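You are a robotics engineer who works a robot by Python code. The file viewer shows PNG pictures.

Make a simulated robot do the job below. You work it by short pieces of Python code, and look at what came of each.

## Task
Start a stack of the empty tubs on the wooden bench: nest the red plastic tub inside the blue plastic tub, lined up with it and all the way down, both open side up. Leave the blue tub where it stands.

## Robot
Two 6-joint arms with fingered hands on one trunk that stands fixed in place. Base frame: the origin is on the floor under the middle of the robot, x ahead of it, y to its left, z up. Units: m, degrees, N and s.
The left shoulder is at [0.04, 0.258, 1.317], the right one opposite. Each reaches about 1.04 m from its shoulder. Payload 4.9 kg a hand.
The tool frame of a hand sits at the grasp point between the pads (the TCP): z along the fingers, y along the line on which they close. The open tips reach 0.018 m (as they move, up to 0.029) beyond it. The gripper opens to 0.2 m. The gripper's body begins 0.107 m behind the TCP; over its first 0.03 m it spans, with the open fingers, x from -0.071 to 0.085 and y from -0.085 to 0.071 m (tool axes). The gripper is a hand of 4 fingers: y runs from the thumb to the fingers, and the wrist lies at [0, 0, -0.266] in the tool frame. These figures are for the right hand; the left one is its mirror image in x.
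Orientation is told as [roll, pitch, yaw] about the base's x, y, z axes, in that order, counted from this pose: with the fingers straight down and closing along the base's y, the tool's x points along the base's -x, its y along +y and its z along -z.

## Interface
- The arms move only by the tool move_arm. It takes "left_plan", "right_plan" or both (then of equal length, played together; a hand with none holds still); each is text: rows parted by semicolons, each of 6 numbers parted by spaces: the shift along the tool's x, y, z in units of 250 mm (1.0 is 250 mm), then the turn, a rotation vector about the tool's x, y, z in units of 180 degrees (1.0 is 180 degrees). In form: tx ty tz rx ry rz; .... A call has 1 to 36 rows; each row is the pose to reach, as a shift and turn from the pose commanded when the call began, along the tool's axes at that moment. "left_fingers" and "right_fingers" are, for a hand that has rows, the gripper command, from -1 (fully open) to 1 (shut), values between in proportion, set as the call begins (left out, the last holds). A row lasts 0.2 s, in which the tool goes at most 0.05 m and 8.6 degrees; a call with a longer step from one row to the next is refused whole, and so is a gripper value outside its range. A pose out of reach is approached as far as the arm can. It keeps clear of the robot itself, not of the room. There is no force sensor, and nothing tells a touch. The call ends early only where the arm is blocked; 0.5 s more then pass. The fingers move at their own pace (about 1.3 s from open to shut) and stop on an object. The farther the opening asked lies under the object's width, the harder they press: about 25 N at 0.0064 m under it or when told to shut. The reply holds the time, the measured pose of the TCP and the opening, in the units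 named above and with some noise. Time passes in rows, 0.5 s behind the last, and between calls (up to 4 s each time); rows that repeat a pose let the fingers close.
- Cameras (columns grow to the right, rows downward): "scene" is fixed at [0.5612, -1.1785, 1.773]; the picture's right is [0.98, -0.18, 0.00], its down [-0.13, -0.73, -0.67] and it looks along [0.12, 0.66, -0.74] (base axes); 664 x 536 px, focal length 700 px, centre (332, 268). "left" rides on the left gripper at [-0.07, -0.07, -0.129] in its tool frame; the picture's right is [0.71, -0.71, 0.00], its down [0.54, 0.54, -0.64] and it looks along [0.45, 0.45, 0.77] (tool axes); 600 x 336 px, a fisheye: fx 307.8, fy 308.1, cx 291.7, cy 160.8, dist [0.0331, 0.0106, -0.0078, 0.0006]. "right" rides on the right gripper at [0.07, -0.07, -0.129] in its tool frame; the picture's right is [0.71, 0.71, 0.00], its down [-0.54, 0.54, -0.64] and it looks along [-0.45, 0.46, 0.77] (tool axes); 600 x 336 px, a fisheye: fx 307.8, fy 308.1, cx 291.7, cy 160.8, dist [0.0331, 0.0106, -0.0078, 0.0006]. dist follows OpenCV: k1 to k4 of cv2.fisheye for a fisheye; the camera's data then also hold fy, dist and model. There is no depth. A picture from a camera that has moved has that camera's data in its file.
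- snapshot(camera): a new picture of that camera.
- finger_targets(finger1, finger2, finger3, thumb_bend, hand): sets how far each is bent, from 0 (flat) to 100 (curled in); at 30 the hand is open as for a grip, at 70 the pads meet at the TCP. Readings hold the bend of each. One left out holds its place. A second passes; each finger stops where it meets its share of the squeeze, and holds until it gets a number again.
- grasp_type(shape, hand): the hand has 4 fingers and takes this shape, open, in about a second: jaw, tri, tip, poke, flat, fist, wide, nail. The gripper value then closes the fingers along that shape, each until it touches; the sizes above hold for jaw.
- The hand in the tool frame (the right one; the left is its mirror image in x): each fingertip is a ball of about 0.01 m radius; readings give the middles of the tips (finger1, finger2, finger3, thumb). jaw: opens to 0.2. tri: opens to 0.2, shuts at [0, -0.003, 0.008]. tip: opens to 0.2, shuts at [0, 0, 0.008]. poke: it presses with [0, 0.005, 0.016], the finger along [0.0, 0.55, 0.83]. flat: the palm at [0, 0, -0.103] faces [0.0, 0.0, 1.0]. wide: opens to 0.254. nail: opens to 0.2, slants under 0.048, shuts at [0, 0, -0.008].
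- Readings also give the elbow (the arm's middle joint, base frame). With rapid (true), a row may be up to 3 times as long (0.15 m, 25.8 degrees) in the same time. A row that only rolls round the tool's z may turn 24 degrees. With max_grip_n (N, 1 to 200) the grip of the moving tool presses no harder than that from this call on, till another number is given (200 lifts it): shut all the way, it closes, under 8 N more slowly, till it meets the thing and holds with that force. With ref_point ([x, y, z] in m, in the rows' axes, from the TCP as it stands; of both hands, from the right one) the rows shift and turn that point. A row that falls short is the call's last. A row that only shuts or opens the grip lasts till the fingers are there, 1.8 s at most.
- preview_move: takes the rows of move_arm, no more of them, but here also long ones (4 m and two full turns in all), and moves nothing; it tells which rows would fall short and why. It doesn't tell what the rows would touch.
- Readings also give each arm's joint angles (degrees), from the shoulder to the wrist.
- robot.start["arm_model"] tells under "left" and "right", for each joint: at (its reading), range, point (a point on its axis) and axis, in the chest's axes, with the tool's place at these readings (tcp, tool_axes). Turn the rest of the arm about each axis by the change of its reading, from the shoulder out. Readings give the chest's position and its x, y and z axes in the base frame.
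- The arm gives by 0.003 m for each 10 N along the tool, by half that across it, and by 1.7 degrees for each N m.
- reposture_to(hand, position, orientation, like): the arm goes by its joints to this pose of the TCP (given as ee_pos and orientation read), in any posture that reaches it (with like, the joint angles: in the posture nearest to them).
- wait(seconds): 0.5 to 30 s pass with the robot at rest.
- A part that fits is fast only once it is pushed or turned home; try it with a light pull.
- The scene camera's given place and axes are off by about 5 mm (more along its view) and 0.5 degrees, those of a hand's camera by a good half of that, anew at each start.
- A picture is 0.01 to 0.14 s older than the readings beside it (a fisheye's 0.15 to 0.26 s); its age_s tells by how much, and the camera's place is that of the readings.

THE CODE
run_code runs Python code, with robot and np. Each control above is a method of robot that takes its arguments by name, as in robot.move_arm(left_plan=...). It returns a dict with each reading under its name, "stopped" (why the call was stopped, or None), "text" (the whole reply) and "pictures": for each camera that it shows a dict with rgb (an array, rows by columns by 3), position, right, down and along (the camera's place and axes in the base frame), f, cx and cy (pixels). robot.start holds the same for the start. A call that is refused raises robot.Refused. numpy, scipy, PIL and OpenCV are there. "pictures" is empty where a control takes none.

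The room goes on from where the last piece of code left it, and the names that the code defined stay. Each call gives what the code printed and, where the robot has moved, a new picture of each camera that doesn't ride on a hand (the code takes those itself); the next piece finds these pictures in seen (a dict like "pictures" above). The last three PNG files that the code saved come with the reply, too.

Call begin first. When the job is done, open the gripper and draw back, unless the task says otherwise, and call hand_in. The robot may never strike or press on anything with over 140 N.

Request:
begin()

```text
The code runs in /workdir/runs/start0.
clock: 0.0
left_ee_pos: [0.4444, 0.4059, 1.2003]
left_orientation: [0.0, 0.1, 0.1]
left_gripper_width: 0.1997
left_shape: jaw
left_bend: [30.0, 30.0, 30.0, 30.0]
left_fingertips: [[-0.1099, 0.0003, 0.0079], [-0.0006, 0.1098, 0.0077], [0.1094, -0.0007, 0.0085], [0.0004, -0.1103, 0.0078]]
left_joint angles: [-1.4, 137.2, 0.0, 117.7, -70.0, 81.3, -93.4]
left_elbow: [0.0797, 0.5121, 1.5913]
right_ee_pos: [0.4453, -0.5065, 1.2891]
right_orientation: [-0.1, 0.0, -31.5]
right_gripper_width: 0.1997
right_shape: jaw
right_bend: [30.0, 30.0, 30.0, 30.0]
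right_fingertips: [[0.1095, 0.0006, 0.0078], [-0.0003, 0.1081, 0.0074], [-0.1094, 0.0001, 0.0087], [0.0002, -0.1098, 0.0078]]
right_joint angles: [6.2, 127.8, 0.0, 103.2, -85.7, 106.7, 97.9]
right_elbow: [0.0471, -0.551, 1.5516]
chest position: [0.0002, -0.0003, 1.317]
chest axes: [[1.0, 0.0, 0.0], [0.0, 1.0, 0.0], [0.0, 0.0, 1.0]]
at 0 s; pictures: scene
```

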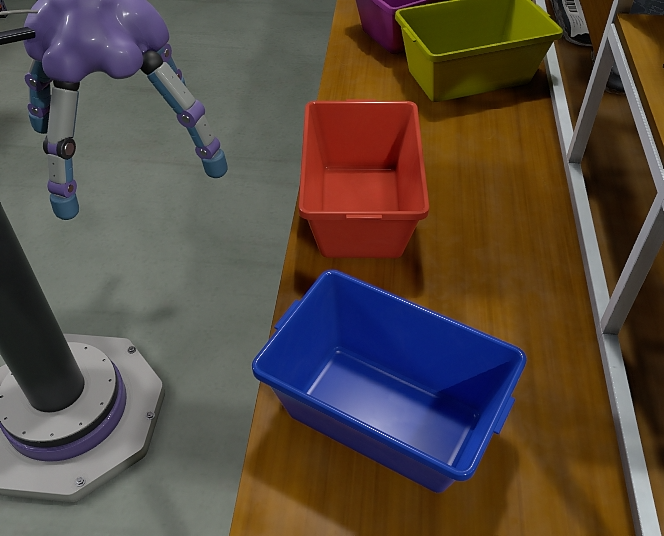

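```python
import json, numpy as np
from PIL import Image
print({k:v for k,v in robot.start.items() if k not in('pictures','text')})
P={}
for c in ['scene','left','right']:
    r=robot.snapshot(camera=c)
    p=r['pictures'][c]; P[c]=p
    print(c,{k:v for k,v in p.items() if k!='rgb'})
    im=Image.fromarray(p['rgb']); im=im.resize((im.width*2,im.height*2),Image.LANCZOS); im.save(c+'.png')
```

```text
{'stopped': None, 'clock': 0.0, 'left_ee_pos': [0.4444, 0.4059, 1.2003], 'left_orientation': [0.0, 0.1, 0.1], 'left_gripper_width': 0.1997, 'left_shape': 'jaw', 'left_bend': [30.0, 30.0, 30.0, 30.0], 'left_fingertips': [[-0.1099, 0.0003, 0.0079], [-0.0006, 0.1098, 0.0077], [0.1094, -0.0007, 0.0085], [0.0004, -0.1103, 0.0078]], 'left_joint angles': [-1.4, 137.2, 0.0, 117.7, -70.0, 81.3, -93.4], 'left_elbow': [0.0797, 0.5121, 1.5913], 'right_ee_pos': [0.4453, -0.5065, 1.2891], 'right_orientation': [-0.1, 0.0, -31.5], 'right_gripper_width': 0.1997, 'right_shape': 'jaw', 'right_bend': [30.0, 30.0, 30.0, 30.0], 'right_fingertips': [[0.1095, 0.0006, 0.0078], [-0.0003, 0.1081, 0.0074], [-0.1094, 0.0001, 0.0087], [0.0002, -0.1098, 0.0078]], 'right_joint angles': [6.2, 127.8, 0.0, 103.2, -85.7, 106.7, 97.9], 'right_elbow': [0.0471, -0.551, 1.5516], 'chest position': [0.0002, -0.0003, 1.317], 'chest axes': [[1.0, 0.0, 0.0], [0.0, 1.0, 0.0], [0.0, 0.0, 1.0]], 'arm_model': {'left': {'at': [-1.42, 137.24, 0.0, 117.71, -70.02, 81.32, -93.44], 'range': [[-66.0, 170.0], [-23.0, 147.0], [0.0, 0.0], [2.0, 144.0], [-164.0, 164.0], [-164.0, 164.0], [-172.0, 172.0]], 'point': [[0.04, 0.1816, 0.0], [0.04, 0.2581, 0.0], [0.042, 0.3341, 0.0822], [0.0795, 0.5114, 0.2731], [0.2069, 0.4909, 0.2478], [0.444, 0.4055, 0.1495], [0.444, 0.4055, 0.0945]], 'axis': [[0.0, -1.0, 0.0], [0.9997, 0.0, -0.0247],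 [0.0, 0.0, 0.0], [-0.0168, 0.7342, -0.6787], [-0.8766, 0.3157, 0.3633], [-0.052, 0.8643, 0.5003], [-0.0002, -0.0001, 1.0]], 'slides': [False, False, False, False, False, False, False], 'tcp': [0.4441, 0.4055, -0.1162], 'tool_axes': [[-1.0, 0.0001, -0.0002], [0.0001, 1.0, 0.0001], [0.0002, 0.0001, -1.0]]}, 'right': {'at': [6.15, 127.83, 0.0, 103.17, -85.68, 106.7, 97.92], 'range': [[-66.0, 170.0], [-23.0, 147.0], [0.0, 0.0], [2.0, 144.0], [-164.0, 164.0], [-164.0, 164.0], [-172.0, 172.0]], 'point': [[0.04, -0.1817, 0.0], [0.04, -0.2581, 0.0], [0.0327, -0.3466, 0.0683], [0.0481, -0.5529, 0.231], [0.1785, -0.5552, 0.2469], [0.4445, -0.5065, 0.2375], [0.4445, -0.5064, 0.1825]], 'axis': [[0.0, -1.0, 0.0], [-0.9942, 0.0, -0.1072], [0.0, 0.0, 0.0], [-0.0847, 0.6133, 0.7853], [0.9831, 0.18, -0.0346], [0.3458, 0.7941, -0.4998], [0.0, 0.0004, -1.0]], 'slides': [False, False, False, False, False, False, False], 'tcp': [0.4445, -0.5063, -0.0282], 'tool_axes': [[-0.8531, 0.5218, 0.0002], [0.5218, 0.8531, 0.0004], [0.0, 0.0004, -1.0]]}}}
scene {'position': array([ 0.5612, -1.1785,  1.773 ]), 'right': array([ 0.984 , -0.1781,  0.    ]), 'down': array([-0.1321, -0.7301, -0.6704]), 'along': array([ 0.1194,  0.6597, -0.742 ]), 'f': 699.7, 'cx': 332.0, 'cy': 268.0, 'age_s': 0.072}
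left {'position': array([0.5143, 0.336 , 1.3316]), 'right': array([-7.072e-01, -7.070e-01, -6.000e-04]), 'down': array([-0.5421,  0.5418,  0.6424]), 'along': array([-0.4539,  0.4546, -0.7665]), 'f': 307.8, 'cx': 291.7, 'cy': 160.8, 'fy': 308.1, 'dist': array([ 0.0331,  0.0106, -0.0078,  0.0006]), 'model': 'fisheye', 'age_s': 0.206}
right {'position': array([ 0.3483, -0.5294,  1.4169]), 'right': array([-2.335e-01,  9.724e-01,  4.000e-04]), 'down': array([0.7445, 0.1785, 0.6433]), 'along': array([ 0.6255,  0.1505, -0.7655]), 'f': 307.8, 'cx': 291.7, 'cy': 160.8, 'fy': 308.1, 'dist': array([ 0.0331,  0.0106, -0.0078,  0.0006]), 'model': 'fisheye', 'age_s': 0.204}
at 0 s; pictures: scene.png, left.png, right.png
```

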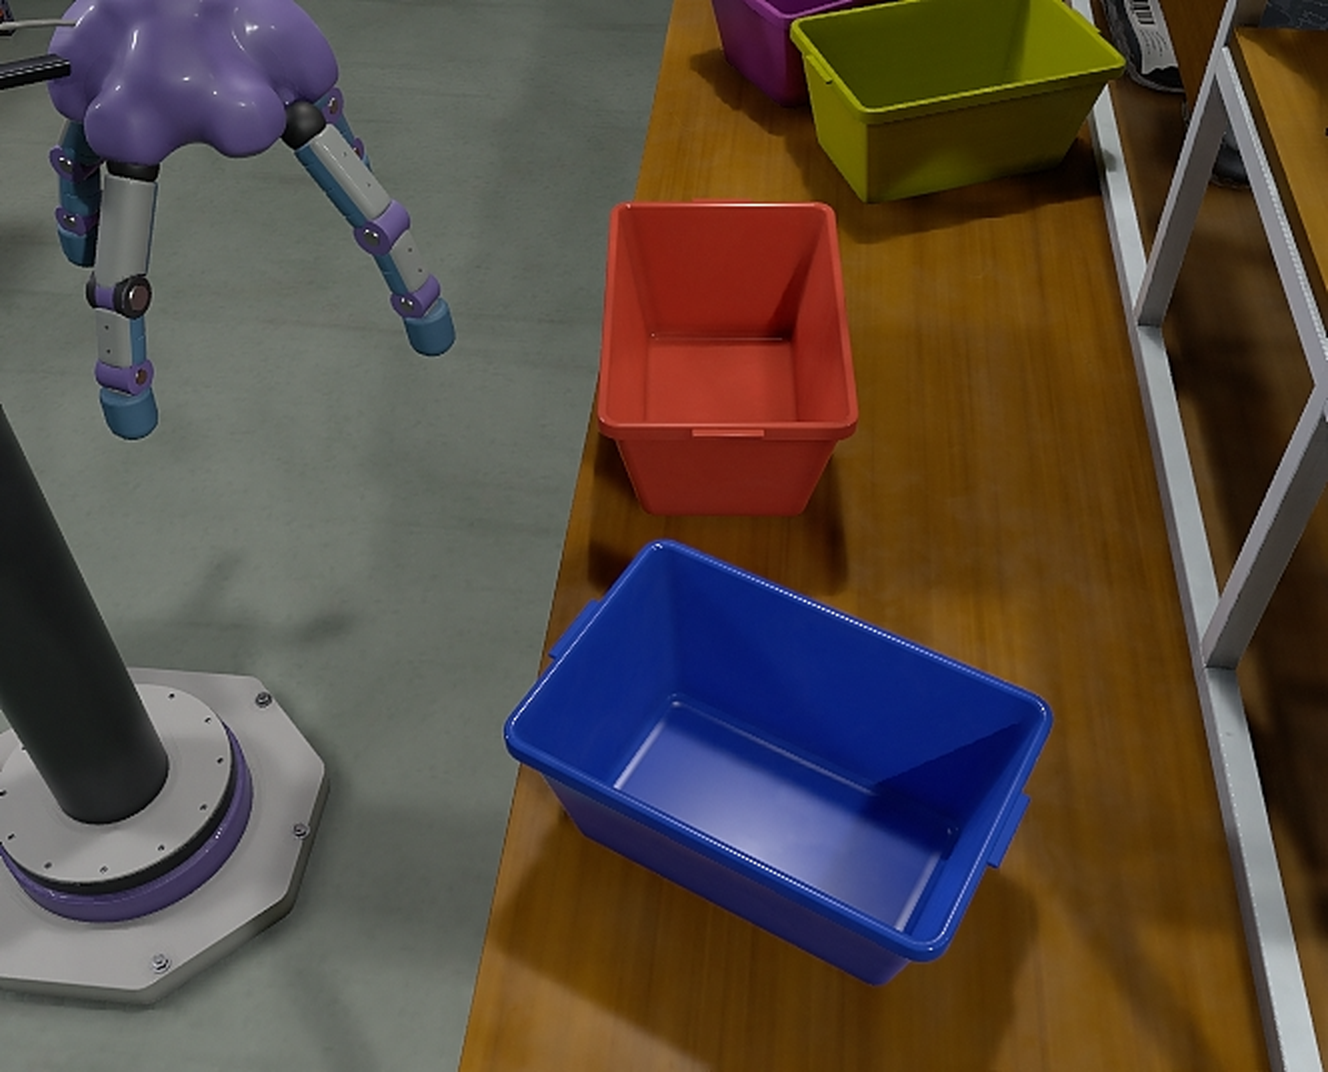

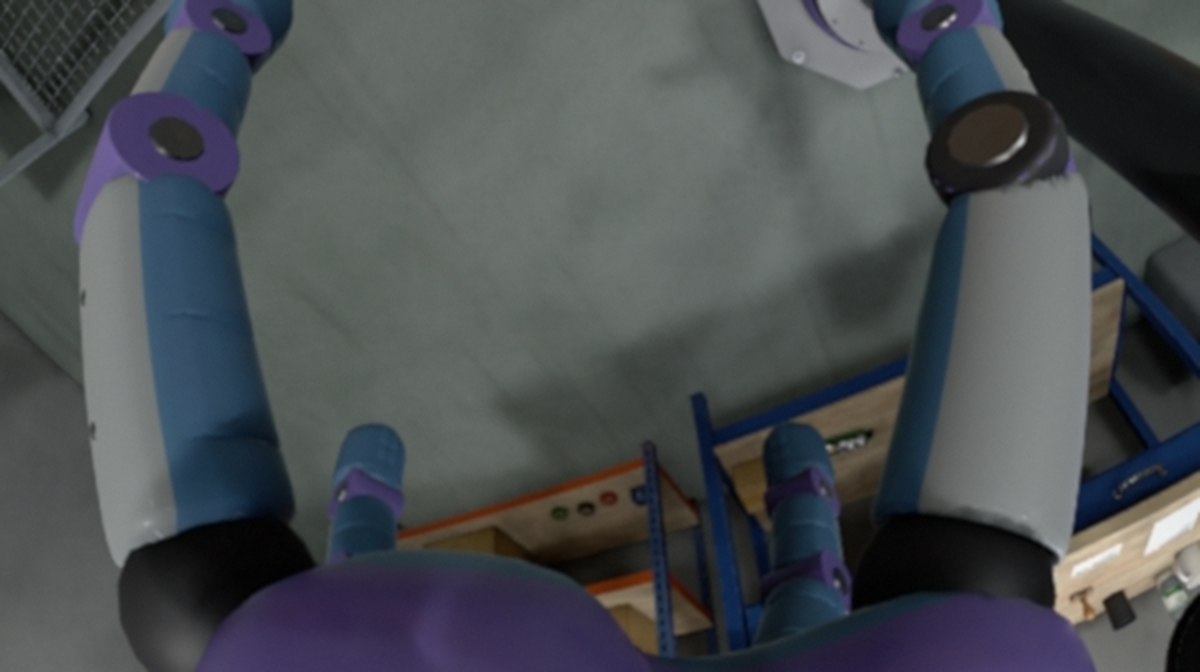

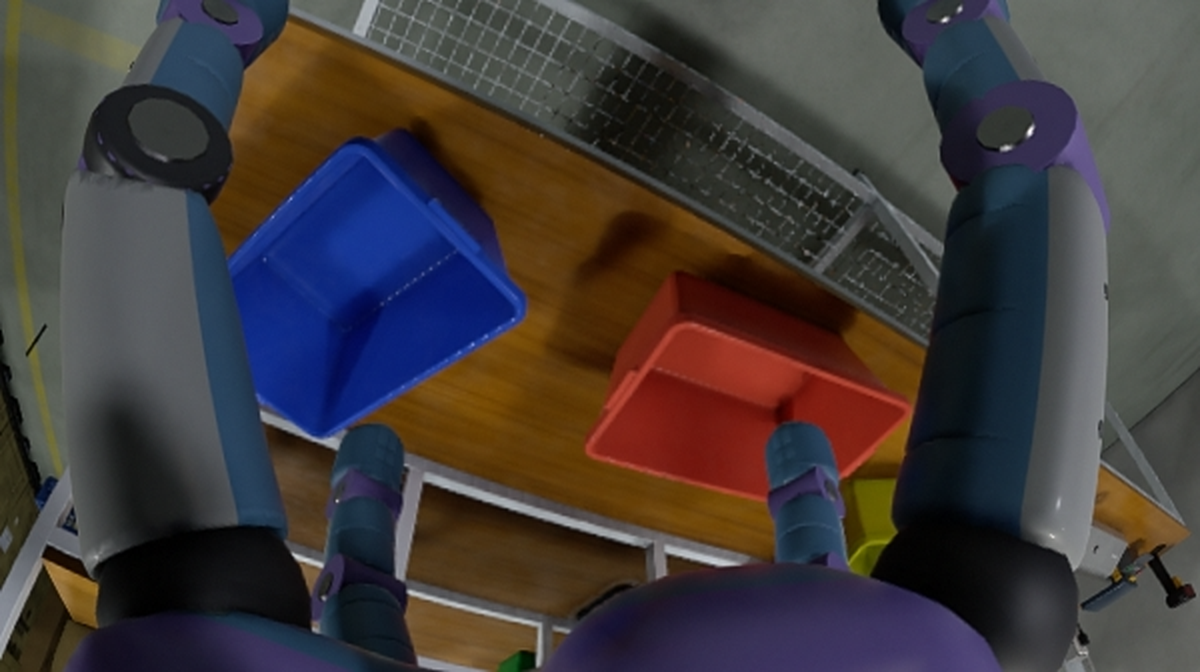

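```python
import cv2
from scipy.spatial.transform import Rotation as Rot
from scipy.optimize import least_squares
def camR(p): return np.array([p['right'],p['down'],p['along']],float)
def ray(p,uv):
    u,v=uv
    if p.get('model')=='fisheye':
        K=np.array([[p['f'],0,p['cx']],[0,p['fy'],p['cy']],[0,0,1]])
        x=cv2.fisheye.undistortPoints(np.array([[[u,v]]],float),K,np.array(p['dist'],float))[0,0]
    else: x=[(u-p['cx'])/p['f'],(v-p['cy'])/p['f']]
    d=camR(p).T@np.array([x[0],x[1],1]); return d/np.linalg.norm(d)
def proj(p,X):
    X=np.atleast_2d(X); c=(X-p['position'])@camR(p).T
    if p.get('model')=='fisheye':
        r=np.hypot(c[:,0],c[:,1])+1e-12; th=np.arctan2(r,c[:,2]); k=p['dist']
        td=th*(1+k[0]*th**2+k[1]*th**4+k[2]*th**6+k[3]*th**8)
        return np.c_[p['cx']+p['f']*td*c[:,0]/r,p['cy']+p['fy']*td*c[:,1]/r]
    return np.c_[p['cx']+p['f']*c[:,0]/c[:,2],p['cy']+p['f']*c[:,1]/c[:,2]]
def tri(obs):
    A=np.zeros((3,3));b=np.zeros(3)
    for p,uv in obs:
        d=ray(p,uv);M=np.eye(3)-np.outer(d,d);A+=M;b+=M@p['position']
    X=np.linalg.solve(A,b)
    return X,[np.round(proj(p,X)[0]-uv,1) for p,uv in obs]
def onz(p,uv,z):
    d=ray(p,uv);return p['position']+d*(z-p['position'][2])/d[2]
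np.set_printoptions(precision=4,suppress=True)
S,R=P['scene'],P['right']
h=lambda a,b:np.array([a/2,b/2])
for n,a,b in [('blue NW',h(660,543),h(525,300)),('blue SW',h(508,735),h(358,140)),('blue NE',h(1050,708),h(320,433)),
              ('red SW',h(603,423),h(685,324)),('red SE',h(856,422),h(588,450)),('red NW',h(615,206),h(908,403)),('red bot SW',h(645,513),h(677,272)),('blue bot SW',h(583,833),h(405,129))]:
    print(n,tri([(S,a),(R,b)]))
```

```text
blue NW (array([ 0.6794, -0.5007,  1.0006]), [array([-1. ,  1.5]), array([0.5, 1.4])])
blue SW (array([ 0.5528, -0.6512,  1.006 ]), [array([-0.,  0.]), array([-0. ,  0.1])])
blue NE (array([ 0.9086, -0.6953,  1.0074]), [array([-0.2,  0.3]), array([0.1, 0.2])])
red SW (array([ 0.6608, -0.3645,  1.007 ]), [array([ 1.1, -2.3]), array([-0.9, -2.1])])
red SE (array([ 0.8577, -0.4021,  1.0055]), [array([ 0.1, -0.3]), array([-0.1, -0.2])])
red NW (array([ 0.7137, -0.0779,  1.0064]), [array([ 0., -0.]), array([-0., -0.])])
red bot SW (array([ 0.6977, -0.342 ,  0.8707]), [array([ 1.2, -2. ]), array([-0.7, -1.7])])
blue bot SW (array([ 0.5995, -0.6473,  0.8647]), [array([ 1.8, -1.6]), array([-0.5, -1.6])])
at 0 s; pictures: none, as the robot has not moved
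```

```python
def show(r,h='right'):
    print('t',r['clock'],'stop',r['stopped'],'pos',r[h+'_ee_pos'],'ori',r[h+'_orientation'],'w',r[h+'_gripper_width'],'bend',r[h+'_bend'])
    print('  tips',r[h+'_fingertips'],'q',r[h+'_joint angles'],'elbow',r[h+'_elbow'])
def snap(c,name=None,s=2):
    r=robot.snapshot(camera=c);p=r['pictures'][c]
    if name:
        im=Image.fromarray(p['rgb']); im.resize((im.width*s,im.height*s),Image.LANCZOS).save(name+'.png')
    return p
r=robot.grasp_type(shape='wide',hand='right');show(r)
Rw=snap('right','rw'); Sw=snap('scene','sw')
for b in [0,10,20,30,40,50]:
    r=robot.finger_targets(finger1=b,finger2=b,finger3=b,thumb_bend=b,hand='right');show(r)
    if b==0: R0=snap('right','r0'); S0=snap('scene')
```

```text
t 0.9 stop None pos [0.4453, -0.5065, 1.2891] ori [-0.1, 0.0, -31.5] w 0.2496 bend [11.0, 11.0, 11.0, 0.0]
  tips [[0.1373, 0.0002, -0.0082], [0.0008, 0.1384, -0.0089], [-0.1382, -0.0001, -0.0082], [-0.0005, -0.1381, -0.0105]] q [6.1, 127.8, 0.0, 103.2, -85.7, 106.7, 97.9] elbow [0.0471, -0.551, 1.5516]
t 1.9 stop None pos [0.4453, -0.5065, 1.2891] ori [-0.1, 0.0, -31.5] w 0.1841 bend [0.0, 0.0, 0.0, 0.0]
  tips [[0.1399, -0.0005, -0.0104], [-0.0001, 0.1399, -0.0096], [-0.1399, -0.0002, -0.0094], [-0.0004, -0.1403, -0.0126]] q [6.2, 127.8, 0.0, 103.2, -85.7, 106.7, 97.9] elbow [0.0471, -0.551, 1.5516]
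t 2.7 stop None pos [0.4453, -0.5065, 1.2891] ori [-0.1, 0.0, -31.5] w 0.1822 bend [5.0, 5.0, 5.0, 0.0]
  tips [[0.1399, -0.0005, -0.0104], [-0.0001, 0.1399, -0.0096], [-0.1399, -0.0002, -0.0094], [0.0003, -0.1402, -0.0103]] q [6.2, 127.8, 0.0, 103.2, -85.7, 106.7, 97.9] elbow [0.0471, -0.551, 1.5516]
t 3.7 stop None pos [0.4453, -0.5065, 1.2891] ori [-0.1, 0.0, -31.5] w 0.1629 bend [20.0, 20.0, 20.0, 0.0]
  tips [[0.1251, 0.0005, -0.0002], [-0.0005, 0.1253, -0.0003], [-0.1247, 0.0008, -0.0005], [-0.0005, -0.1267, -0.0008]] q [6.2, 127.8, 0.0, 103.2, -85.7, 106.7, 97.9] elbow [0.0471, -0.551, 1.5516]
t 4.7 stop None pos [0.4453, -0.5065, 1.2891] ori [-0.1, 0.0, -31.5] w 0.1407 bend [30.0, 30.0, 30.0, 30.0]
  tips [[0.1101, -0.0007, 0.0081], [-0.0001, 0.1096, 0.0075], [-0.1099, -0.0003, 0.0078], [-0.0001, -0.1102, 0.0078]] q [6.2, 127.8, 0.0, 103.2, -85.7, 106.7, 97.9] elbow [0.0471, -0.551, 1.5516]
t 6.0 stop None pos [0.4453, -0.5065, 1.2891] ori [-0.1, 0.0, -31.5] w 0.1213 bend [36.0, 36.0, 36.0, 34.0]
  tips [[0.0951, -0.0001, 0.009], [-0.0007, 0.0952, 0.0084], [-0.0947, -0.0007, 0.0086], [0.0001, -0.0976, 0.0094]] q [6.2, 127.8, 0.0, 103.2, -85.7, 106.7, 97.9] elbow [0.0471, -0.551, 1.5516]
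t 7.0 stop None pos [0.4453, -0.5065, 1.2891] ori [-0.1, 0.0, -31.5] w 0.071 bend [49.0, 49.0, 49.0, 50.0]
  tips [[0.0622, -0.0005, 0.0091], [0.0007, 0.0615, 0.0091], [-0.0621, -0.0003, 0.0087], [0.0003, -0.0604, 0.0082]] q [6.2, 127.8, 0.0, 103.2, -85.7, 106.7, 97.9] elbow [0.0471, -0.551, 1.5516]
at 7 s; pictures: scene, rw.png, sw.png, r0.png
```

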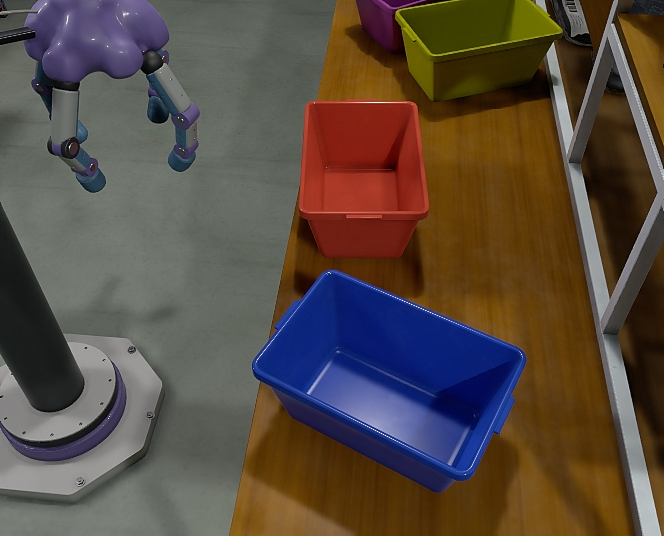

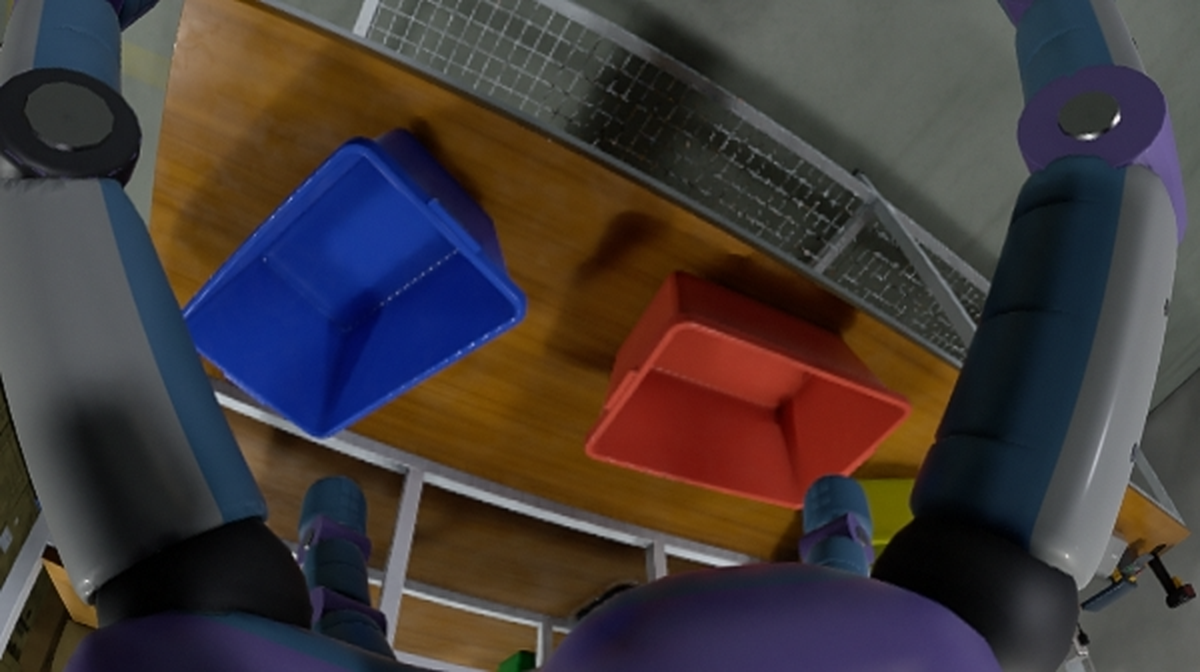

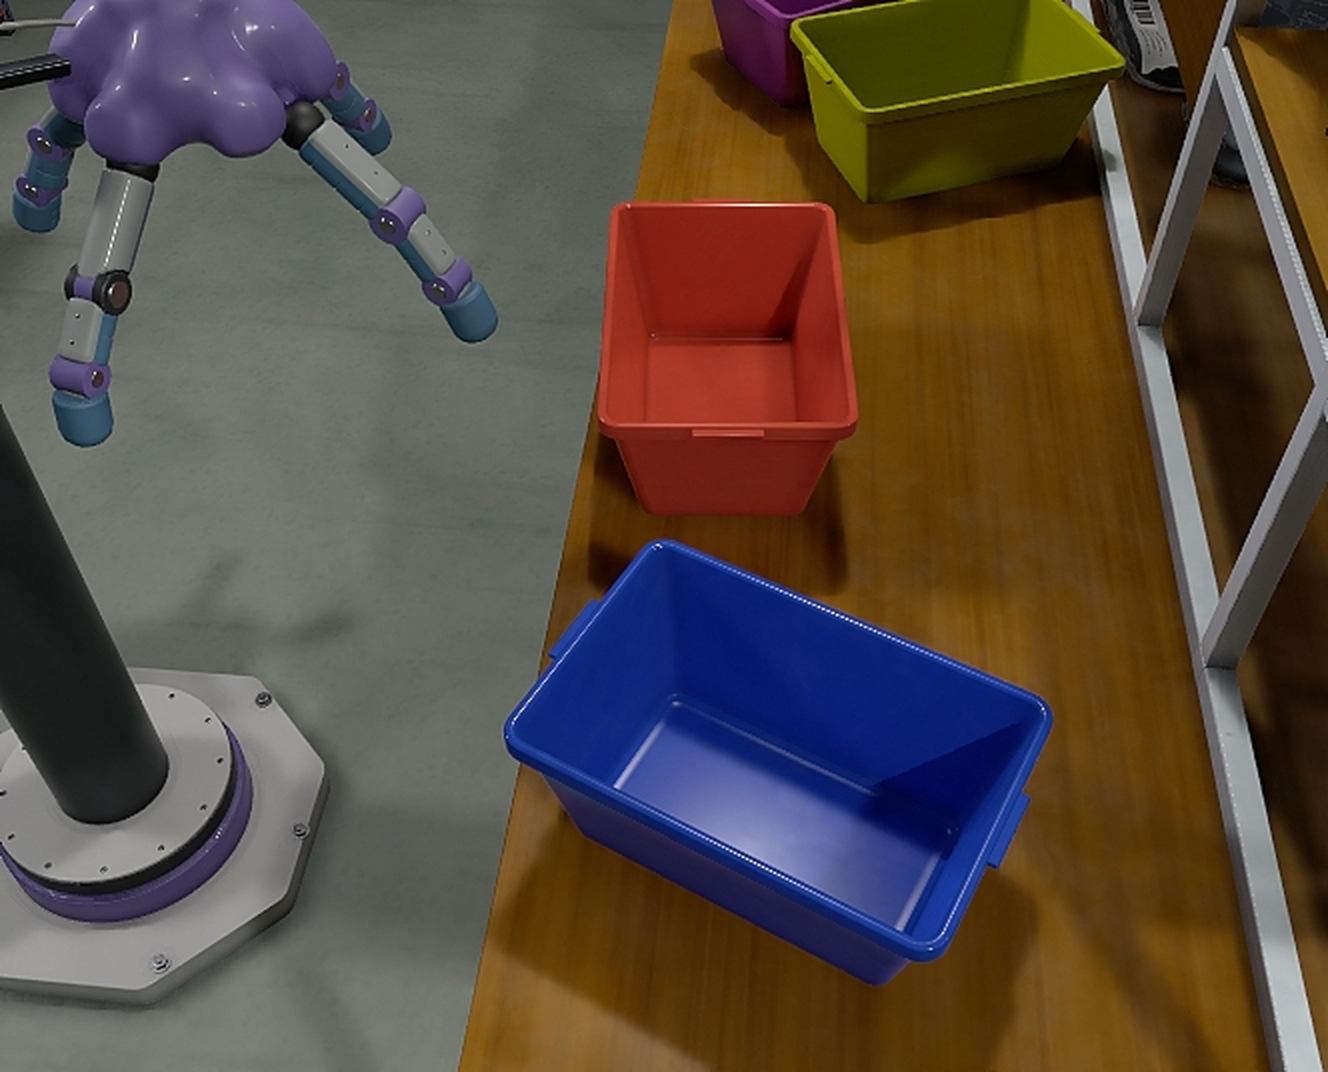

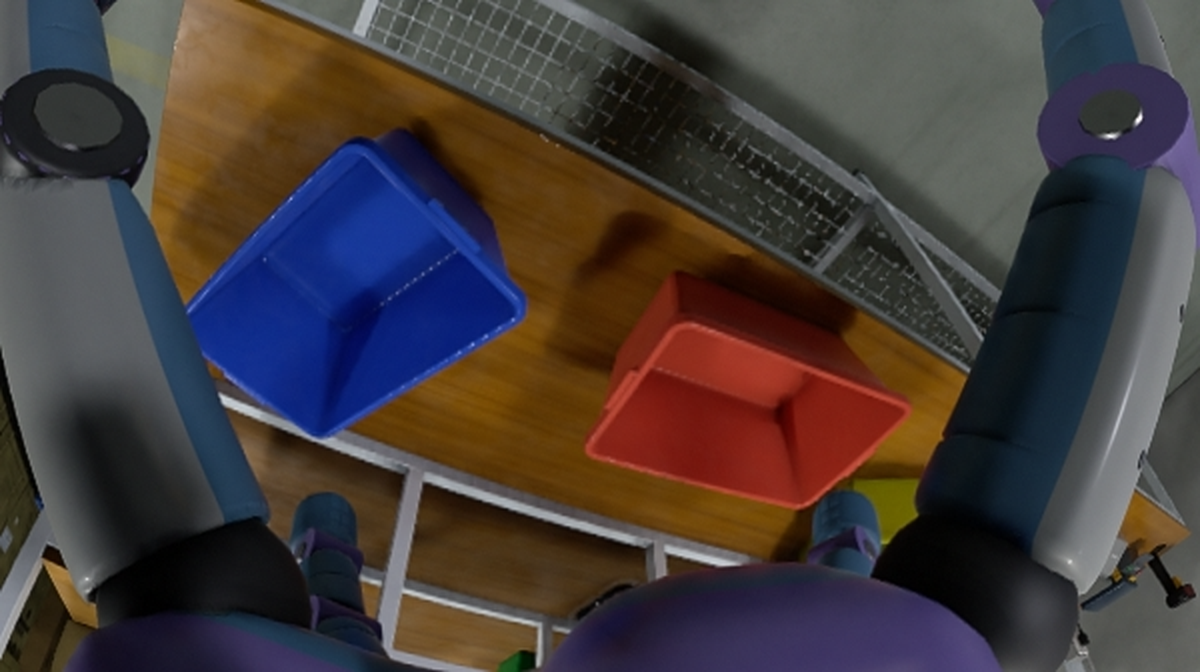

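```python
from scipy.spatial.transform import Slerp
R0m=np.diag([-1.,1,-1])
def ori2R(o): return Rot.from_euler('xyz',o,degrees=True).as_matrix()@R0m
def R2ori(Rm): return Rot.from_matrix(Rm@R0m).as_euler('xyz',degrees=True)
r=robot.grasp_type(shape='wide',hand='right')
cmd={'p':np.array(r['right_ee_pos']),'R':ori2R(r['right_orientation'])}
def rows_to(p,Rm,step=0.03,astep=6.,ease=True,p0=None,Ra=None):
    p0=cmd['p'] if p0 is None else p0; Ra=cmd['R'] if Ra is None else Ra
    d=Ra.T@(np.array(p)-p0); rv=Rot.from_matrix(Ra.T@Rm).as_rotvec()
    n=max(np.linalg.norm(d)/step,np.degrees(np.linalg.norm(rv))/astep,1)
    n=int(np.ceil(n*(1.35 if ease else 1)))
    t=np.arange(1,n+1)/n
    s=0.3*t+0.7*(3*t**2-2*t**3) if ease else t
    return '; '.join(' '.join('%.5f'%x for x in np.r_[d*k/0.25,rv*k/np.pi]) for k in s),n
def go(p,Rm=None,step=0.03,astep=6.,**kw):
    Rm=cmd['R'] if Rm is None else Rm
    plan,n=rows_to(p,Rm,step,astep)
    assert n<=36,n
    r=robot.move_arm(right_plan=plan,**kw)
    pm=np.array(r['right_ee_pos']);Rmm=ori2R(r['right_orientation'])
    e=pm-np.array(p);ea=np.degrees(Rot.from_matrix(Rmm@Rm.T).as_rotvec())
    if r['stopped'] or np.linalg.norm(e)>0.008: cmd['p'],cmd['R']=pm,Rmm; print('!!',r['text'])
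    else: cmd['p'],cmd['R']=np.array(p,float),Rm
    print('err',e,ea.round(2));show(r);return r
def prev(p,Rm):
    plan,n=rows_to(p,Rm); return robot.preview_move(right_plan=plan)['text']
views=[Rw]
print(prev([0.55,-0.55,1.2],ori2R([0,0,-75])))
r=go([0.55,-0.55,1.2],ori2R([0,0,-75])); robot.wait(seconds=0.5); views.append(snap('right','v1'))
r=go([0.58,-0.28,1.2],ori2R([0,0,-40])); robot.wait(seconds=0.5); views.append(snap('right','v2'))
```

```text
every row is in reach
right fingertips at the last pose, as now bent (base frame): [[0.514, -0.419, 1.207], [0.68, -0.515, 1.207], [0.584, -0.68, 1.206], [0.424, -0.583, 1.204]]
err [-0.0003 -0.0004  0.0002] [0.1  0.03 0.2 ]
t 10.7 stop None pos [0.5497, -0.5504, 1.2002] ori [0.0, 0.1, -74.8] w 0.253 bend [11.0, 11.0, 11.0, 0.0]
  tips [[0.1384, -0.0001, -0.0088], [-0.0005, 0.1384, -0.0089], [-0.1373, -0.0001, -0.0086], [0.0003, -0.1369, -0.0121]] q [-20.0, 137.1, 0.0, 86.7, -67.1, 86.1, 137.5] elbow [0.1641, -0.5122, 1.5647]
!! clock: 12.7
left_ee_pos: [0.4445, 0.4057, 1.2003]
left_orientation: [0.0, 0.1, 0.1]
left_gripper_width: 0.1998
left_shape: jaw
left_bend: [30.0, 30.0, 30.0, 30.0]
left_fingertips: [[-0.1099, 0.0003, 0.0079], [-0.0006, 0.1098, 0.0077], [0.1094, -0.0007, 0.0085], [0.0004, -0.1103, 0.0078]]
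left_joint angles: [-1.4, 137.3, 0.0, 117.7, -70.0, 81.3, -93.4]
left_elbow: [0.0797, 0.5121, 1.5913]
right_ee_pos: [0.5574, -0.4658, 1.1995]
right_orientation: [0.3, -0.2, -64.1]
right_gripper_width: 0.253
right_shape: wide
right_bend: [11.0, 11.0, 11.0, 0.0]
right_fingertips: [[0.1384, -0.0001, -0.0088], [-0.0005, 0.1384, -0.0089], [-0.1373, -0.0001, -0.0086], [0.0003, -0.1369, -0.0121]]
right_joint angles: [-20.4, 146.8, 0.0, 93.6, -56.1, 78.2, 134.1]
right_elbow: [0.179, -0.4615, 1.5969]
right hand out of reach, approached as far as the arm can: row 5 (row 5: joint 2 at its end (1 is at the shoulder); short by 0.01 m and 1.0 degrees)
right joints allow a turn about the tool's z of: [30.0, -300.0]
chest position: [0.0003, -0.0004, 1.317]
chest axes: [[1.0, -0.0001, -0.0001], [0.0001, 1.0, 0.0001], [0.0001, -0.0001, 1.0]]
err [-0.0226 -0.1858 -0.0005] [  0.03  -0.36 -24.1 ]
t 12.7 stop None pos [0.5574, -0.4658, 1.1995] ori [0.3, -0.2, -64.1] w 0.253 bend [11.0, 11.0, 11.0, 0.0]
  tips [[0.1384, -0.0001, -0.0088], [-0.0005, 0.1384, -0.0089], [-0.1373, -0.0001, -0.0086], [0.0003, -0.1369, -0.0121]] q [-20.4, 146.8, 0.0, 93.6, -56.1, 78.2, 134.1] elbow [0.179, -0.4615, 1.5969]
at 13 s; pictures: scene, v1.png, v2.png
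```

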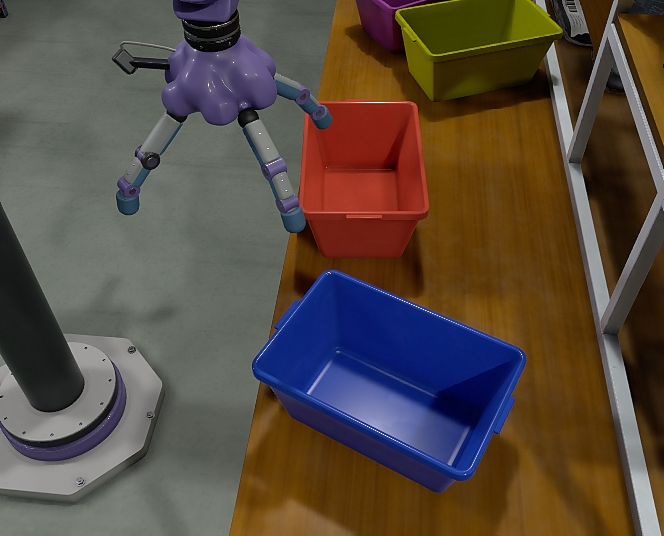

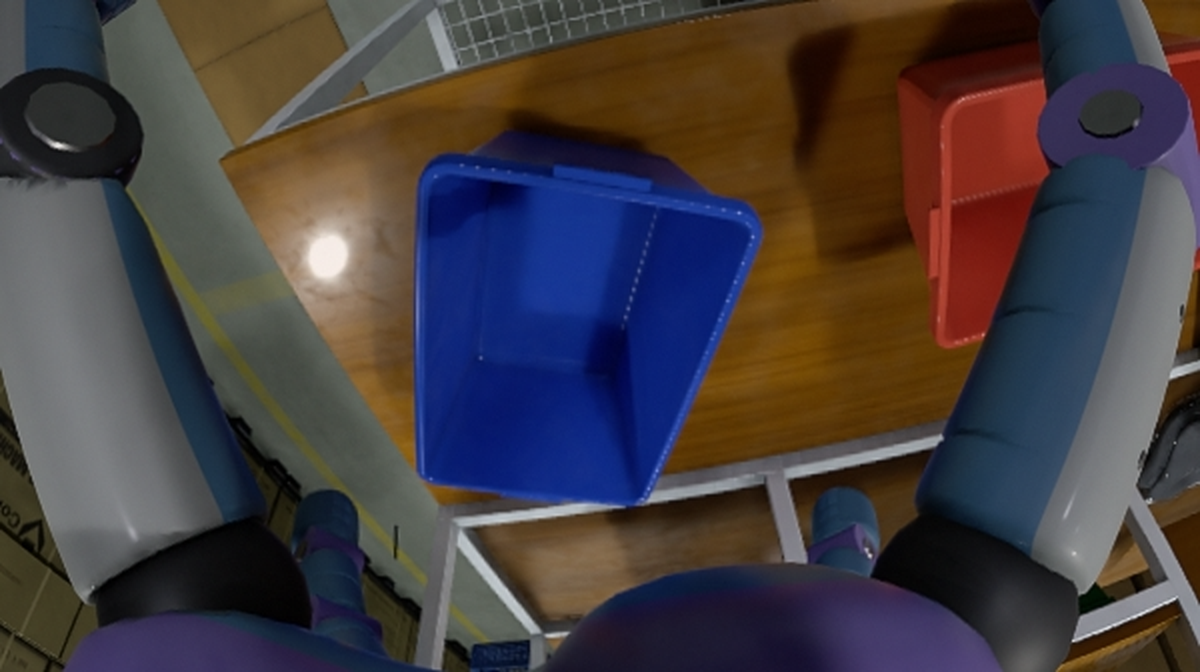

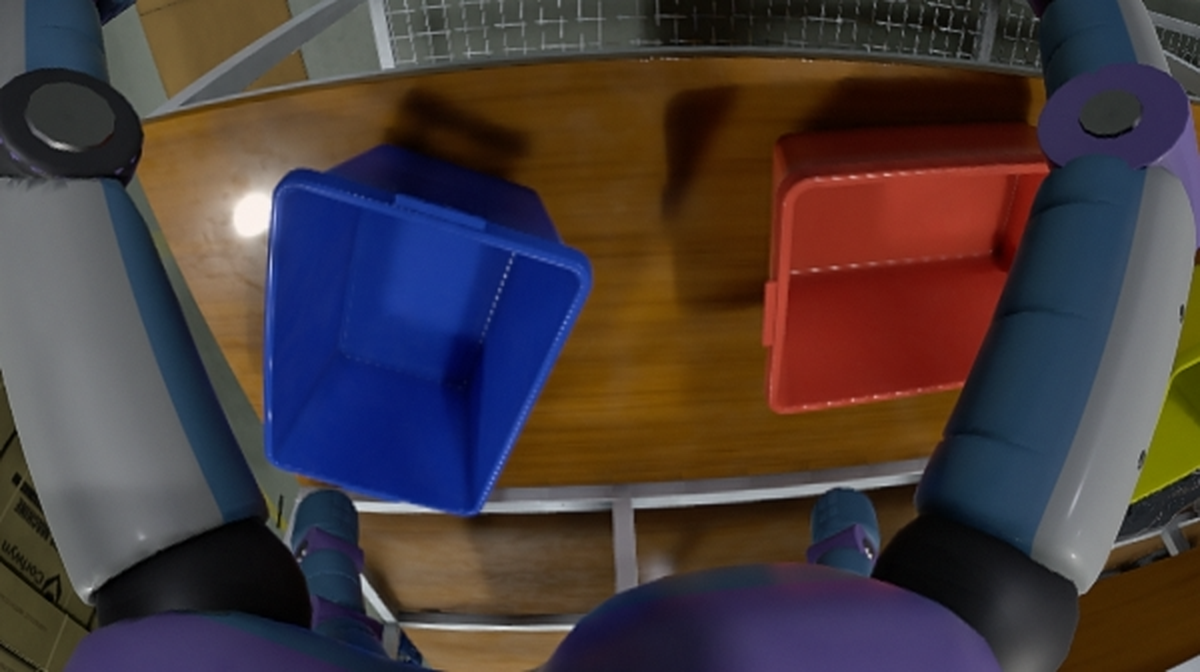

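```python
AM=robot.start['arm_model']['right']
q0=np.array(AM['at']);lim=np.array(AM['range']);pts=np.array(AM['point']);axs=np.array(AM['axis'])
CH=np.array([0,0,1.317]); T0R=np.array(AM['tool_axes']).T; T0p=np.array(AM['tcp'])
idx=[0,1,3,4,5,6]
def fk(q,full=False):
    Rm=np.eye(3);t=np.zeros(3);js=[]
    for i in idx:
        js.append(Rm@pts[i]+t+CH)
        Ri=Rot.from_rotvec(axs[i]/np.linalg.norm(axs[i])*np.radians(q[i]-q0[i])).as_matrix()
        t=t+Rm@(pts[i]-Ri@pts[i]);Rm=Rm@Ri
    out=(Rm@T0p+t+CH,Rm@T0R)
    return out+(js,) if full else out
def ik(p,Rm,qi,bounded=False):
    def f(x):
        q=np.zeros(7);q[idx]=x;a,b=fk(q)
        return np.r_[a-p,0.3*Rot.from_matrix(b@Rm.T).as_rotvec()]
    kw=dict(bounds=(lim[idx,0],lim[idx,1])) if bounded else {}
    s=least_squares(f,np.array(qi,float)[idx],**kw);q=np.zeros(7);q[idx]=s.x
    return q,np.linalg.norm(s.fun)
qc=np.array(r['right_joint angles']);print(fk(qc)[0],r['right_ee_pos'])
def Rg(yaw,lean): return ori2R([0,0,yaw])@Rot.from_euler('y',lean,degrees=True).as_matrix()
for name,c,yaw in [('red',[0.786,-0.24],79.6),('blue',[0.731,-0.673],-40.4),('blue2',[0.731,-0.673],139.6)]:
  for lean in [-45,-30,-20,0,20,30,45]:
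    for z in [1.01,1.2]:
        Rm=Rg(yaw,lean); qi=qc.copy(); qi[6]=100-(yaw+31)
        q,e=ik(np.r_[c,z],Rm,qi)
        print(name,lean,z,q.round(0),round(e,4),'wrist',(np.r_[c,z]-0.266*Rm[:,2]).round(2),'OK' if e<1e-3 and (q>=lim[:,0]).all() and (q<=lim[:,1]).all() else '')
```

```text
[ 0.5577 -0.4665  1.1995] [0.5574, -0.4658, 1.1995]
red -45 1.01 [-77. 166.   0.  43.  21.  83. -47.] 0.0 wrist [ 0.75 -0.43  1.2 ] 
red -45 1.2 [-60. 166.   0.  46.  11.  94. -40.] 0.0 wrist [ 0.75 -0.43  1.39] 
red -30 1.01 [-72. 170.   0.  46.   9.  76. -34.] 0.0 wrist [ 0.76 -0.37  1.24] 
red -30 1.2 [-58. 170.   0.  44.  -2.  93. -31.] 0.0 wrist [ 0.76 -0.37  1.43] 
red -20 1.01 [-71. 174.   0.  46.  -1.  74. -25.] 0.0 wrist [ 0.77 -0.33  1.26] 
red -20 1.2 [-58. 174.   0.  41. -11.  94. -26.] 0.0 wrist [ 0.77 -0.33  1.45] 
red 0 1.01 [-73. 181.   0.  40. -22.  80. -11.] 0.0 wrist [ 0.79 -0.24  1.28] 
red 0 1.2 [-63. 181.   0.  31. -32. 104. -21.] 0.0 wrist [ 0.79 -0.24  1.47] 
red 20 1.01 [-85. 188.   0.  17. -50. 101. -10.] 0.0 wrist [ 0.8  -0.15  1.26] 
red 20 1.2 [-75. 188.   0.  10. -61. 125. -28.] 0.0057 wrist [ 0.8  -0.15  1.45] 
red 30 1.01 [-91. 191.   0.  10. -63. 110. -12.] 0.0107 wrist [ 0.81 -0.11  1.24] 
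red 30 1.2 [-76. 191.   0.  10. -72. 127. -29.] 0.0142 wrist [ 0.81 -0.11  1.43] 
red 45 1.01 [-93. 195.   0.  10. -79. 115. -11.] 0.0308 wrist [ 0.82 -0.05  1.2 ] 
red 45 1.2 [-79. 195.   0.  10. -88. 132. -30.] 0.027 wrist [ 0.82 -0.05  1.39] 
blue -45 1.01 [ -54.  142.    0.   80. -118.   26.  187.] 0.0 wrist [ 0.59 -0.55  1.2 ] 
blue -45 1.2 [-33. 141.   0.  82. -94.  39. 148.] 0.0 wrist [ 0.59 -0.55  1.39] OK
blue -30 1.01 [-57. 144.   0.  67. -57.  32. 125.] 0.0 wrist [ 0.63 -0.59  1.24] OK
blue -30 1.2 [-40. 145.   0.  65. -60.  53. 111.] 0.0 wrist [ 0.63 -0.59  1.43] OK
blue -20 1.01 [-63. 146.   0.  53. -39.  49. 101.] 0.0 wrist [ 0.66 -0.61  1.26] OK
blue -20 1.2 [-49. 147.   0.  49. -48.  70.  93.] 0.0 wrist [ 0.66 -0.61  1.45] 
blue 0 1.01 [-88. 149.   0.  10. -30.  95.  71.] 0.025 wrist [ 0.73 -0.67  1.28] 
blue 0 1.2 [-72. 149.   0.  10. -46. 112.  64.] 0.0345 wrist [ 0.73 -0.67  1.47] 
blue 20 1.01 [-88. 148.   0.  10. -34. 110.  63.] 0.0935 wrist [ 0.8  -0.73  1.26] 
blue 20 1.2 [-73. 148.   0.  10. -52. 128.  54.] 0.1021 wrist [ 0.8  -0.73  1.45] 
blue 30 1.01 [-88. 147.   0.  10. -36. 118.  59.] 0.1276 wrist [ 0.83 -0.76  1.24] 
blue 30 1.2 [-73. 148.   0.  10. -56. 138.  48.] 0.1351 wrist [ 0.83 -0.76  1.43] 
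blue 45 1.01 [-89. 147.   0.  10. -42. 131.  51.] 0.178 wrist [ 0.87 -0.79  1.2 ] 
blue 45 1.2 [-75. 147.   0.  10. -69. 158.  33.] 0.1829 wrist [ 0.87 -0.79  1.39] 
blue2 -45 1.01 [ -89.  147.    0.   10.  -42.  131. -129.] 0.178 wrist [ 0.87 -0.79  1.2 ] 
blue2 -45 1.2 [ -75.  147.    0.   10.  -69.  158. -147.] 0.1829 wrist [ 0.87 -0.79  1.39] 
blue2 -30 1.01 [ -88.  147.    0.   10.  -36.  118. -121.] 0.1276 wrist [ 0.83 -0.76  1.24] 
blue2 -30 1.2 [ -73.  148.    0.   10.  -56.  138. -132.] 0.1351 wrist [ 0.83 -0.76  1.43] 
blue2 -20 1.01 [ -88.  148.    0.   10.  -34.  110. -117.] 0.0934 wrist [ 0.8  -0.73  1.26] 
blue2 -20 1.2 [ -73.  148.    0.   10.  -52.  128. -126.] 0.1021 wrist [ 0.8  -0.73  1.45] 
blue2 0 1.01 [ -88.  149.    0.   10.  -30.   95. -109.] 0.0249 wrist [ 0.73 -0.67  1.28] 
blue2 0 1.2 [ -72.  149.    0.   10.  -46.  112. -116.] 0.0345 wrist [ 0.73 -0.67  1.47] 
blue2 20 1.01 [-63. 146.   0.  53. -39.  49. -79.] 0.0 wrist [ 0.66 -0.61  1.26] OK
blue2 20 1.2 [-49. 147.   0.  49. -48.  70. -87.] 0.0 wrist [ 0.66 -0.61  1.45] 
blue2 30 1.01 [-57. 144.   0.  67. -57.  32. -55.] 0.0 wrist [ 0.63 -0.59  1.24] OK
blue2 30 1.2 [-40. 145.   0.  65. -60.  53. -69.] 0.0 wrist [ 0.63 -0.59  1.43] OK
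blue2 45 1.01 [ -54.  142.    0.   80. -118.   26.    7.] 0.0 wrist [ 0.59 -0.55  1.2 ] OK
blue2 45 1.2 [-33. 141.   0.  82. -94.  39. -32.] 0.0 wrist [ 0.59 -0.55  1.39] OK
at 13 s; pictures: none, as the robot has not moved
```

```python
rng=np.random.default_rng(0)
def allik(p,Rm,n=25):
    sols=[]
    for k in range(n):
        qi=lim[:,0]+(lim[:,1]-lim[:,0])*rng.uniform(0.05,0.95,7)
        q,e=ik(p,Rm,qi,True)
        if e<1e-4 and not any(np.abs(q-s).max()<2 for s in sols): sols.append(q)
    return sols
for name,c,yaw,leans in [('red',[0.786,-0.24],79.6,[-30,-20,-12,0,12]),('redB',[0.786,-0.24],-100.4,[0,20]),('blue',[0.731,-0.673],-40.4,[-30,-20,-12]),('blue2',[0.731,-0.673],139.6,[12,20])]:
  for lean in leans:
    for z in [1.01,1.2]:
        Rm=Rg(yaw,lean)
        print(name,lean,z,[(q.round(0).tolist(),fk(q,True)[2][2].round(2).tolist()) for q in allik(np.r_[c,z],Rm,16)])
```

```text
red -30 1.01 [([60.0, 10.0, 0.0, 46.0, 82.0, -128.0, -123.0], [0.37, -0.32, 1.16])]
red -30 1.2 [([76.0, 10.0, 0.0, 44.0, 100.0, -153.0, -98.0], [0.4, -0.32, 1.26]), ([76.0, 10.0, 0.0, 44.0, 152.0, 153.0, -46.0], [0.4, -0.32, 1.26])]
red -20 1.01 [([62.0, 6.0, 0.0, 46.0, 155.0, 132.0, -37.0], [0.38, -0.3, 1.17]), ([62.0, 6.0, 0.0, 46.0, 72.0, -132.0, -120.0], [0.38, -0.3, 1.17])]
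red -20 1.2 [([79.0, 6.0, 0.0, 41.0, 135.0, 158.0, -53.0], [0.41, -0.3, 1.28]), ([79.0, 6.0, 0.0, 41.0, 92.0, -158.0, -95.0], [0.41, -0.3, 1.28])]
red -12 1.01 [([63.0, 3.0, 0.0, 45.0, 144.0, 134.0, -38.0], [0.39, -0.28, 1.18]), ([63.0, 3.0, 0.0, 45.0, 64.0, -134.0, -118.0], [0.39, -0.28, 1.18])]
red -12 1.2 [([81.0, 3.0, 0.0, 38.0, 84.0, -160.0, -95.0], [0.41, -0.28, 1.29])]
red 0 1.01 [([66.0, -1.0, 0.0, 40.0, 50.0, -135.0, -118.0], [0.39, -0.25, 1.2]), ([66.0, -1.0, 0.0, 40.0, 129.0, 135.0, -39.0], [0.39, -0.25, 1.2])]
red 0 1.2 [([85.0, -1.0, 0.0, 31.0, 68.0, -157.0, -100.0], [0.41, -0.25, 1.32]), ([85.0, -1.0, 0.0, 31.0, 112.0, 157.0, -56.0], [0.41, -0.25, 1.32])]
red 12 1.01 [([71.0, -6.0, 0.0, 31.0, 118.0, 131.0, -35.0], [0.4, -0.22, 1.22]), ([70.0, -6.0, 0.0, 31.0, 34.0, -131.0, -119.0], [0.4, -0.22, 1.22])]
red 12 1.2 [([93.0, -5.0, 0.0, 16.0, 45.0, -145.0, -111.0], [0.41, -0.22, 1.37]), ([93.0, -5.0, 0.0, 16.0, 110.0, 145.0, -46.0], [0.41, -0.22, 1.37])]
redB 0 1.01 [([66.0, -1.0, 0.0, 40.0, 129.0, 135.0, 141.0], [0.39, -0.25, 1.2]), ([66.0, -1.0, 0.0, 40.0, 50.0, -135.0, 62.0], [0.39, -0.25, 1.2])]
redB 0 1.2 [([85.0, -1.0, 0.0, 31.0, 68.0, -157.0, 80.0], [0.41, -0.25, 1.32]), ([85.0, -1.0, 0.0, 31.0, 112.0, 157.0, 124.0], [0.41, -0.25, 1.32])]
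redB 20 1.01 [([62.0, 6.0, 0.0, 46.0, 72.0, -132.0, 60.0], [0.38, -0.3, 1.17]), ([62.0, 6.0, 0.0, 46.0, 155.0, 132.0, 143.0], [0.38, -0.3, 1.17])]
redB 20 1.2 [([79.0, 6.0, 0.0, 41.0, 92.0, -158.0, 85.0], [0.41, -0.3, 1.28]), ([79.0, 6.0, 0.0, 41.0, 135.0, 158.0, 127.0], [0.41, -0.3, 1.28])]
blue -30 1.01 [([-57.0, 144.0, 0.0, 67.0, -57.0, 32.0, 125.0], [0.31, -0.48, 1.45]), ([42.0, 36.0, 0.0, 67.0, 47.0, -103.0, -34.0], [0.27, -0.48, 1.12]), ([42.0, 36.0, 0.0, 67.0, 163.0, 103.0, 82.0], [0.27, -0.48, 1.12]), ([-57.0, 144.0, 0.0, 67.0, 139.0, -32.0, -38.0], [0.31, -0.48, 1.45])]
blue -30 1.2 [([62.0, 35.0, 0.0, 65.0, 54.0, -126.0, -28.0], [0.32, -0.47, 1.2]), ([-40.0, 145.0, 0.0, 65.0, 148.0, -53.0, -41.0], [0.26, -0.47, 1.53]), ([62.0, 35.0, 0.0, 65.0, 145.0, 126.0, 63.0], [0.32, -0.47, 1.2]), ([-40.0, 145.0, 0.0, 65.0, -60.0, 53.0, 111.0], [0.26, -0.47, 1.53])]
blue -20 1.01 [([53.0, 34.0, 0.0, 53.0, 50.0, -110.0, -36.0], [0.31, -0.47, 1.16]), ([-63.0, 146.0, 0.0, 53.0, -39.0, 49.0, 101.0], [0.33, -0.47, 1.43]), ([53.0, 34.0, 0.0, 53.0, 159.0, 110.0, 73.0], [0.31, -0.47, 1.16])]
blue -20 1.2 [([73.0, 33.0, 0.0, 49.0, 138.0, 132.0, 55.0], [0.35, -0.46, 1.25]), ([73.0, 33.0, 0.0, 49.0, 54.0, -132.0, -29.0], [0.35, -0.46, 1.25])]
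blue -12 1.01 [([64.0, 32.0, 0.0, 36.0, 48.0, -112.0, -39.0], [0.34, -0.46, 1.21]), ([64.0, 32.0, 0.0, 36.0, 154.0, 112.0, 67.0], [0.34, -0.46, 1.21])]
blue -12 1.2 [([86.0, 31.0, 0.0, 27.0, 45.0, -128.0, -35.0], [0.36, -0.45, 1.33]), ([86.0, 31.0, 0.0, 27.0, 134.0, 128.0, 54.0], [0.36, -0.45, 1.33])]
blue2 12 1.01 [([64.0, 32.0, 0.0, 36.0, 48.0, -112.0, 141.0], [0.34, -0.46, 1.21]), ([64.0, 32.0, 0.0, 36.0, 154.0, 112.0, -113.0], [0.34, -0.46, 1.21])]
blue2 12 1.2 [([86.0, 31.0, 0.0, 27.0, 134.0, 128.0, -126.0], [0.36, -0.45, 1.33]), ([86.0, 31.0, 0.0, 27.0, 45.0, -128.0, 145.0], [0.36, -0.45, 1.33])]
blue2 20 1.01 [([53.0, 34.0, 0.0, 53.0, 50.0, -110.0, 144.0], [0.31, -0.47, 1.16]), ([-63.0, 146.0, 0.0, 53.0, -39.0, 49.0, -79.0], [0.33, -0.47, 1.43]), ([53.0, 34.0, 0.0, 53.0, 159.0, 110.0, -107.0], [0.31, -0.47, 1.16])]
blue2 20 1.2 [([73.0, 33.0, 0.0, 49.0, 138.0, 132.0, -125.0], [0.35, -0.46, 1.25]), ([73.0, 33.0, 0.0, 49.0, 54.0, -132.0, 151.0], [0.35, -0.46, 1.25])]
at 13 s; pictures: none, as the robot has not moved
```

```python
def pathinfo(qa,qb):
    pa,pb=fk(qa)[0],fk(qb)[0];P_=[];E=[];F=[]
    for s in np.linspace(0,1,31):
        p,Rm,js=fk(qa+(qb-qa)*s,True);P_.append(p);E.append(js[2])
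        F+= [p+Rm@np.array(v) for v in [[.12,0,0.01],[-.12,0,0.01],[0,.12,0.01],[0,-.12,0.01]]]
    P_=np.array(P_);E=np.array(E);F=np.array(F);d=pb-pa
    t=np.clip((P_-pa)@d/max(d@d,1e-9),0,1);dev=np.linalg.norm(P_-pa-np.outer(t,d),axis=1).max()
    return 'dev %.2f sink %.2f'%(dev,min(pa[2],pb[2])-P_[:,2].min()),F.min(0).round(2),F.max(0).round(2),E.min(0).round(2)
qc=np.array(r['right_joint angles'])
for p,yaw,lean in [([0.62,-0.45,1.2],-40,-20),([0.66,-0.5,1.2],-40,-30),([0.7,-0.5,1.22],-30,-45),([0.7,-0.45,1.22],0,-20),([0.7,-0.55,1.25],-30,-60)]:
    for q in allik(np.array(p),Rg(yaw,lean),16):
        if q[1]<90: print(p,yaw,lean,q.round(0),pathinfo(qc,q))
```

```text
[0.7, -0.5, 1.22] -30 -45 [ 43.  29.   0. 104. 139. 134.  64.] ('dev 0.49 sink 0.00', array([ 0.3 , -0.83,  1.13]), array([ 0.78, -0.26,  1.69]), array([ 0.07, -0.63,  1.1 ]))
[0.7, -0.5, 1.22] -30 -45 [  43.   29.    0.  104.   58. -134.  -17.] ('dev 0.29 sink 0.00', array([ 0.45, -0.81,  1.12]), array([ 0.79, -0.36,  1.54]), array([ 0.07, -0.63,  1.1 ]))
[0.7, -0.55, 1.25] -30 -60 [  34.   41.    0.  110.   47. -108.  -25.] ('dev 0.20 sink 0.00', array([ 0.45, -0.77,  1.14]), array([ 0.78, -0.36,  1.53]), array([ 0.07, -0.63,  1.1 ]))
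[0.7, -0.55, 1.25] -30 -60 [ 34.  41.   0. 110. 158. 108.  86.] ('dev 0.46 sink 0.00', array([ 0.36, -0.83,  1.14]), array([ 0.77, -0.25,  1.69]), array([ 0.07, -0.63,  1.1 ]))
at 13 s; pictures: none, as the robot has not moved
```

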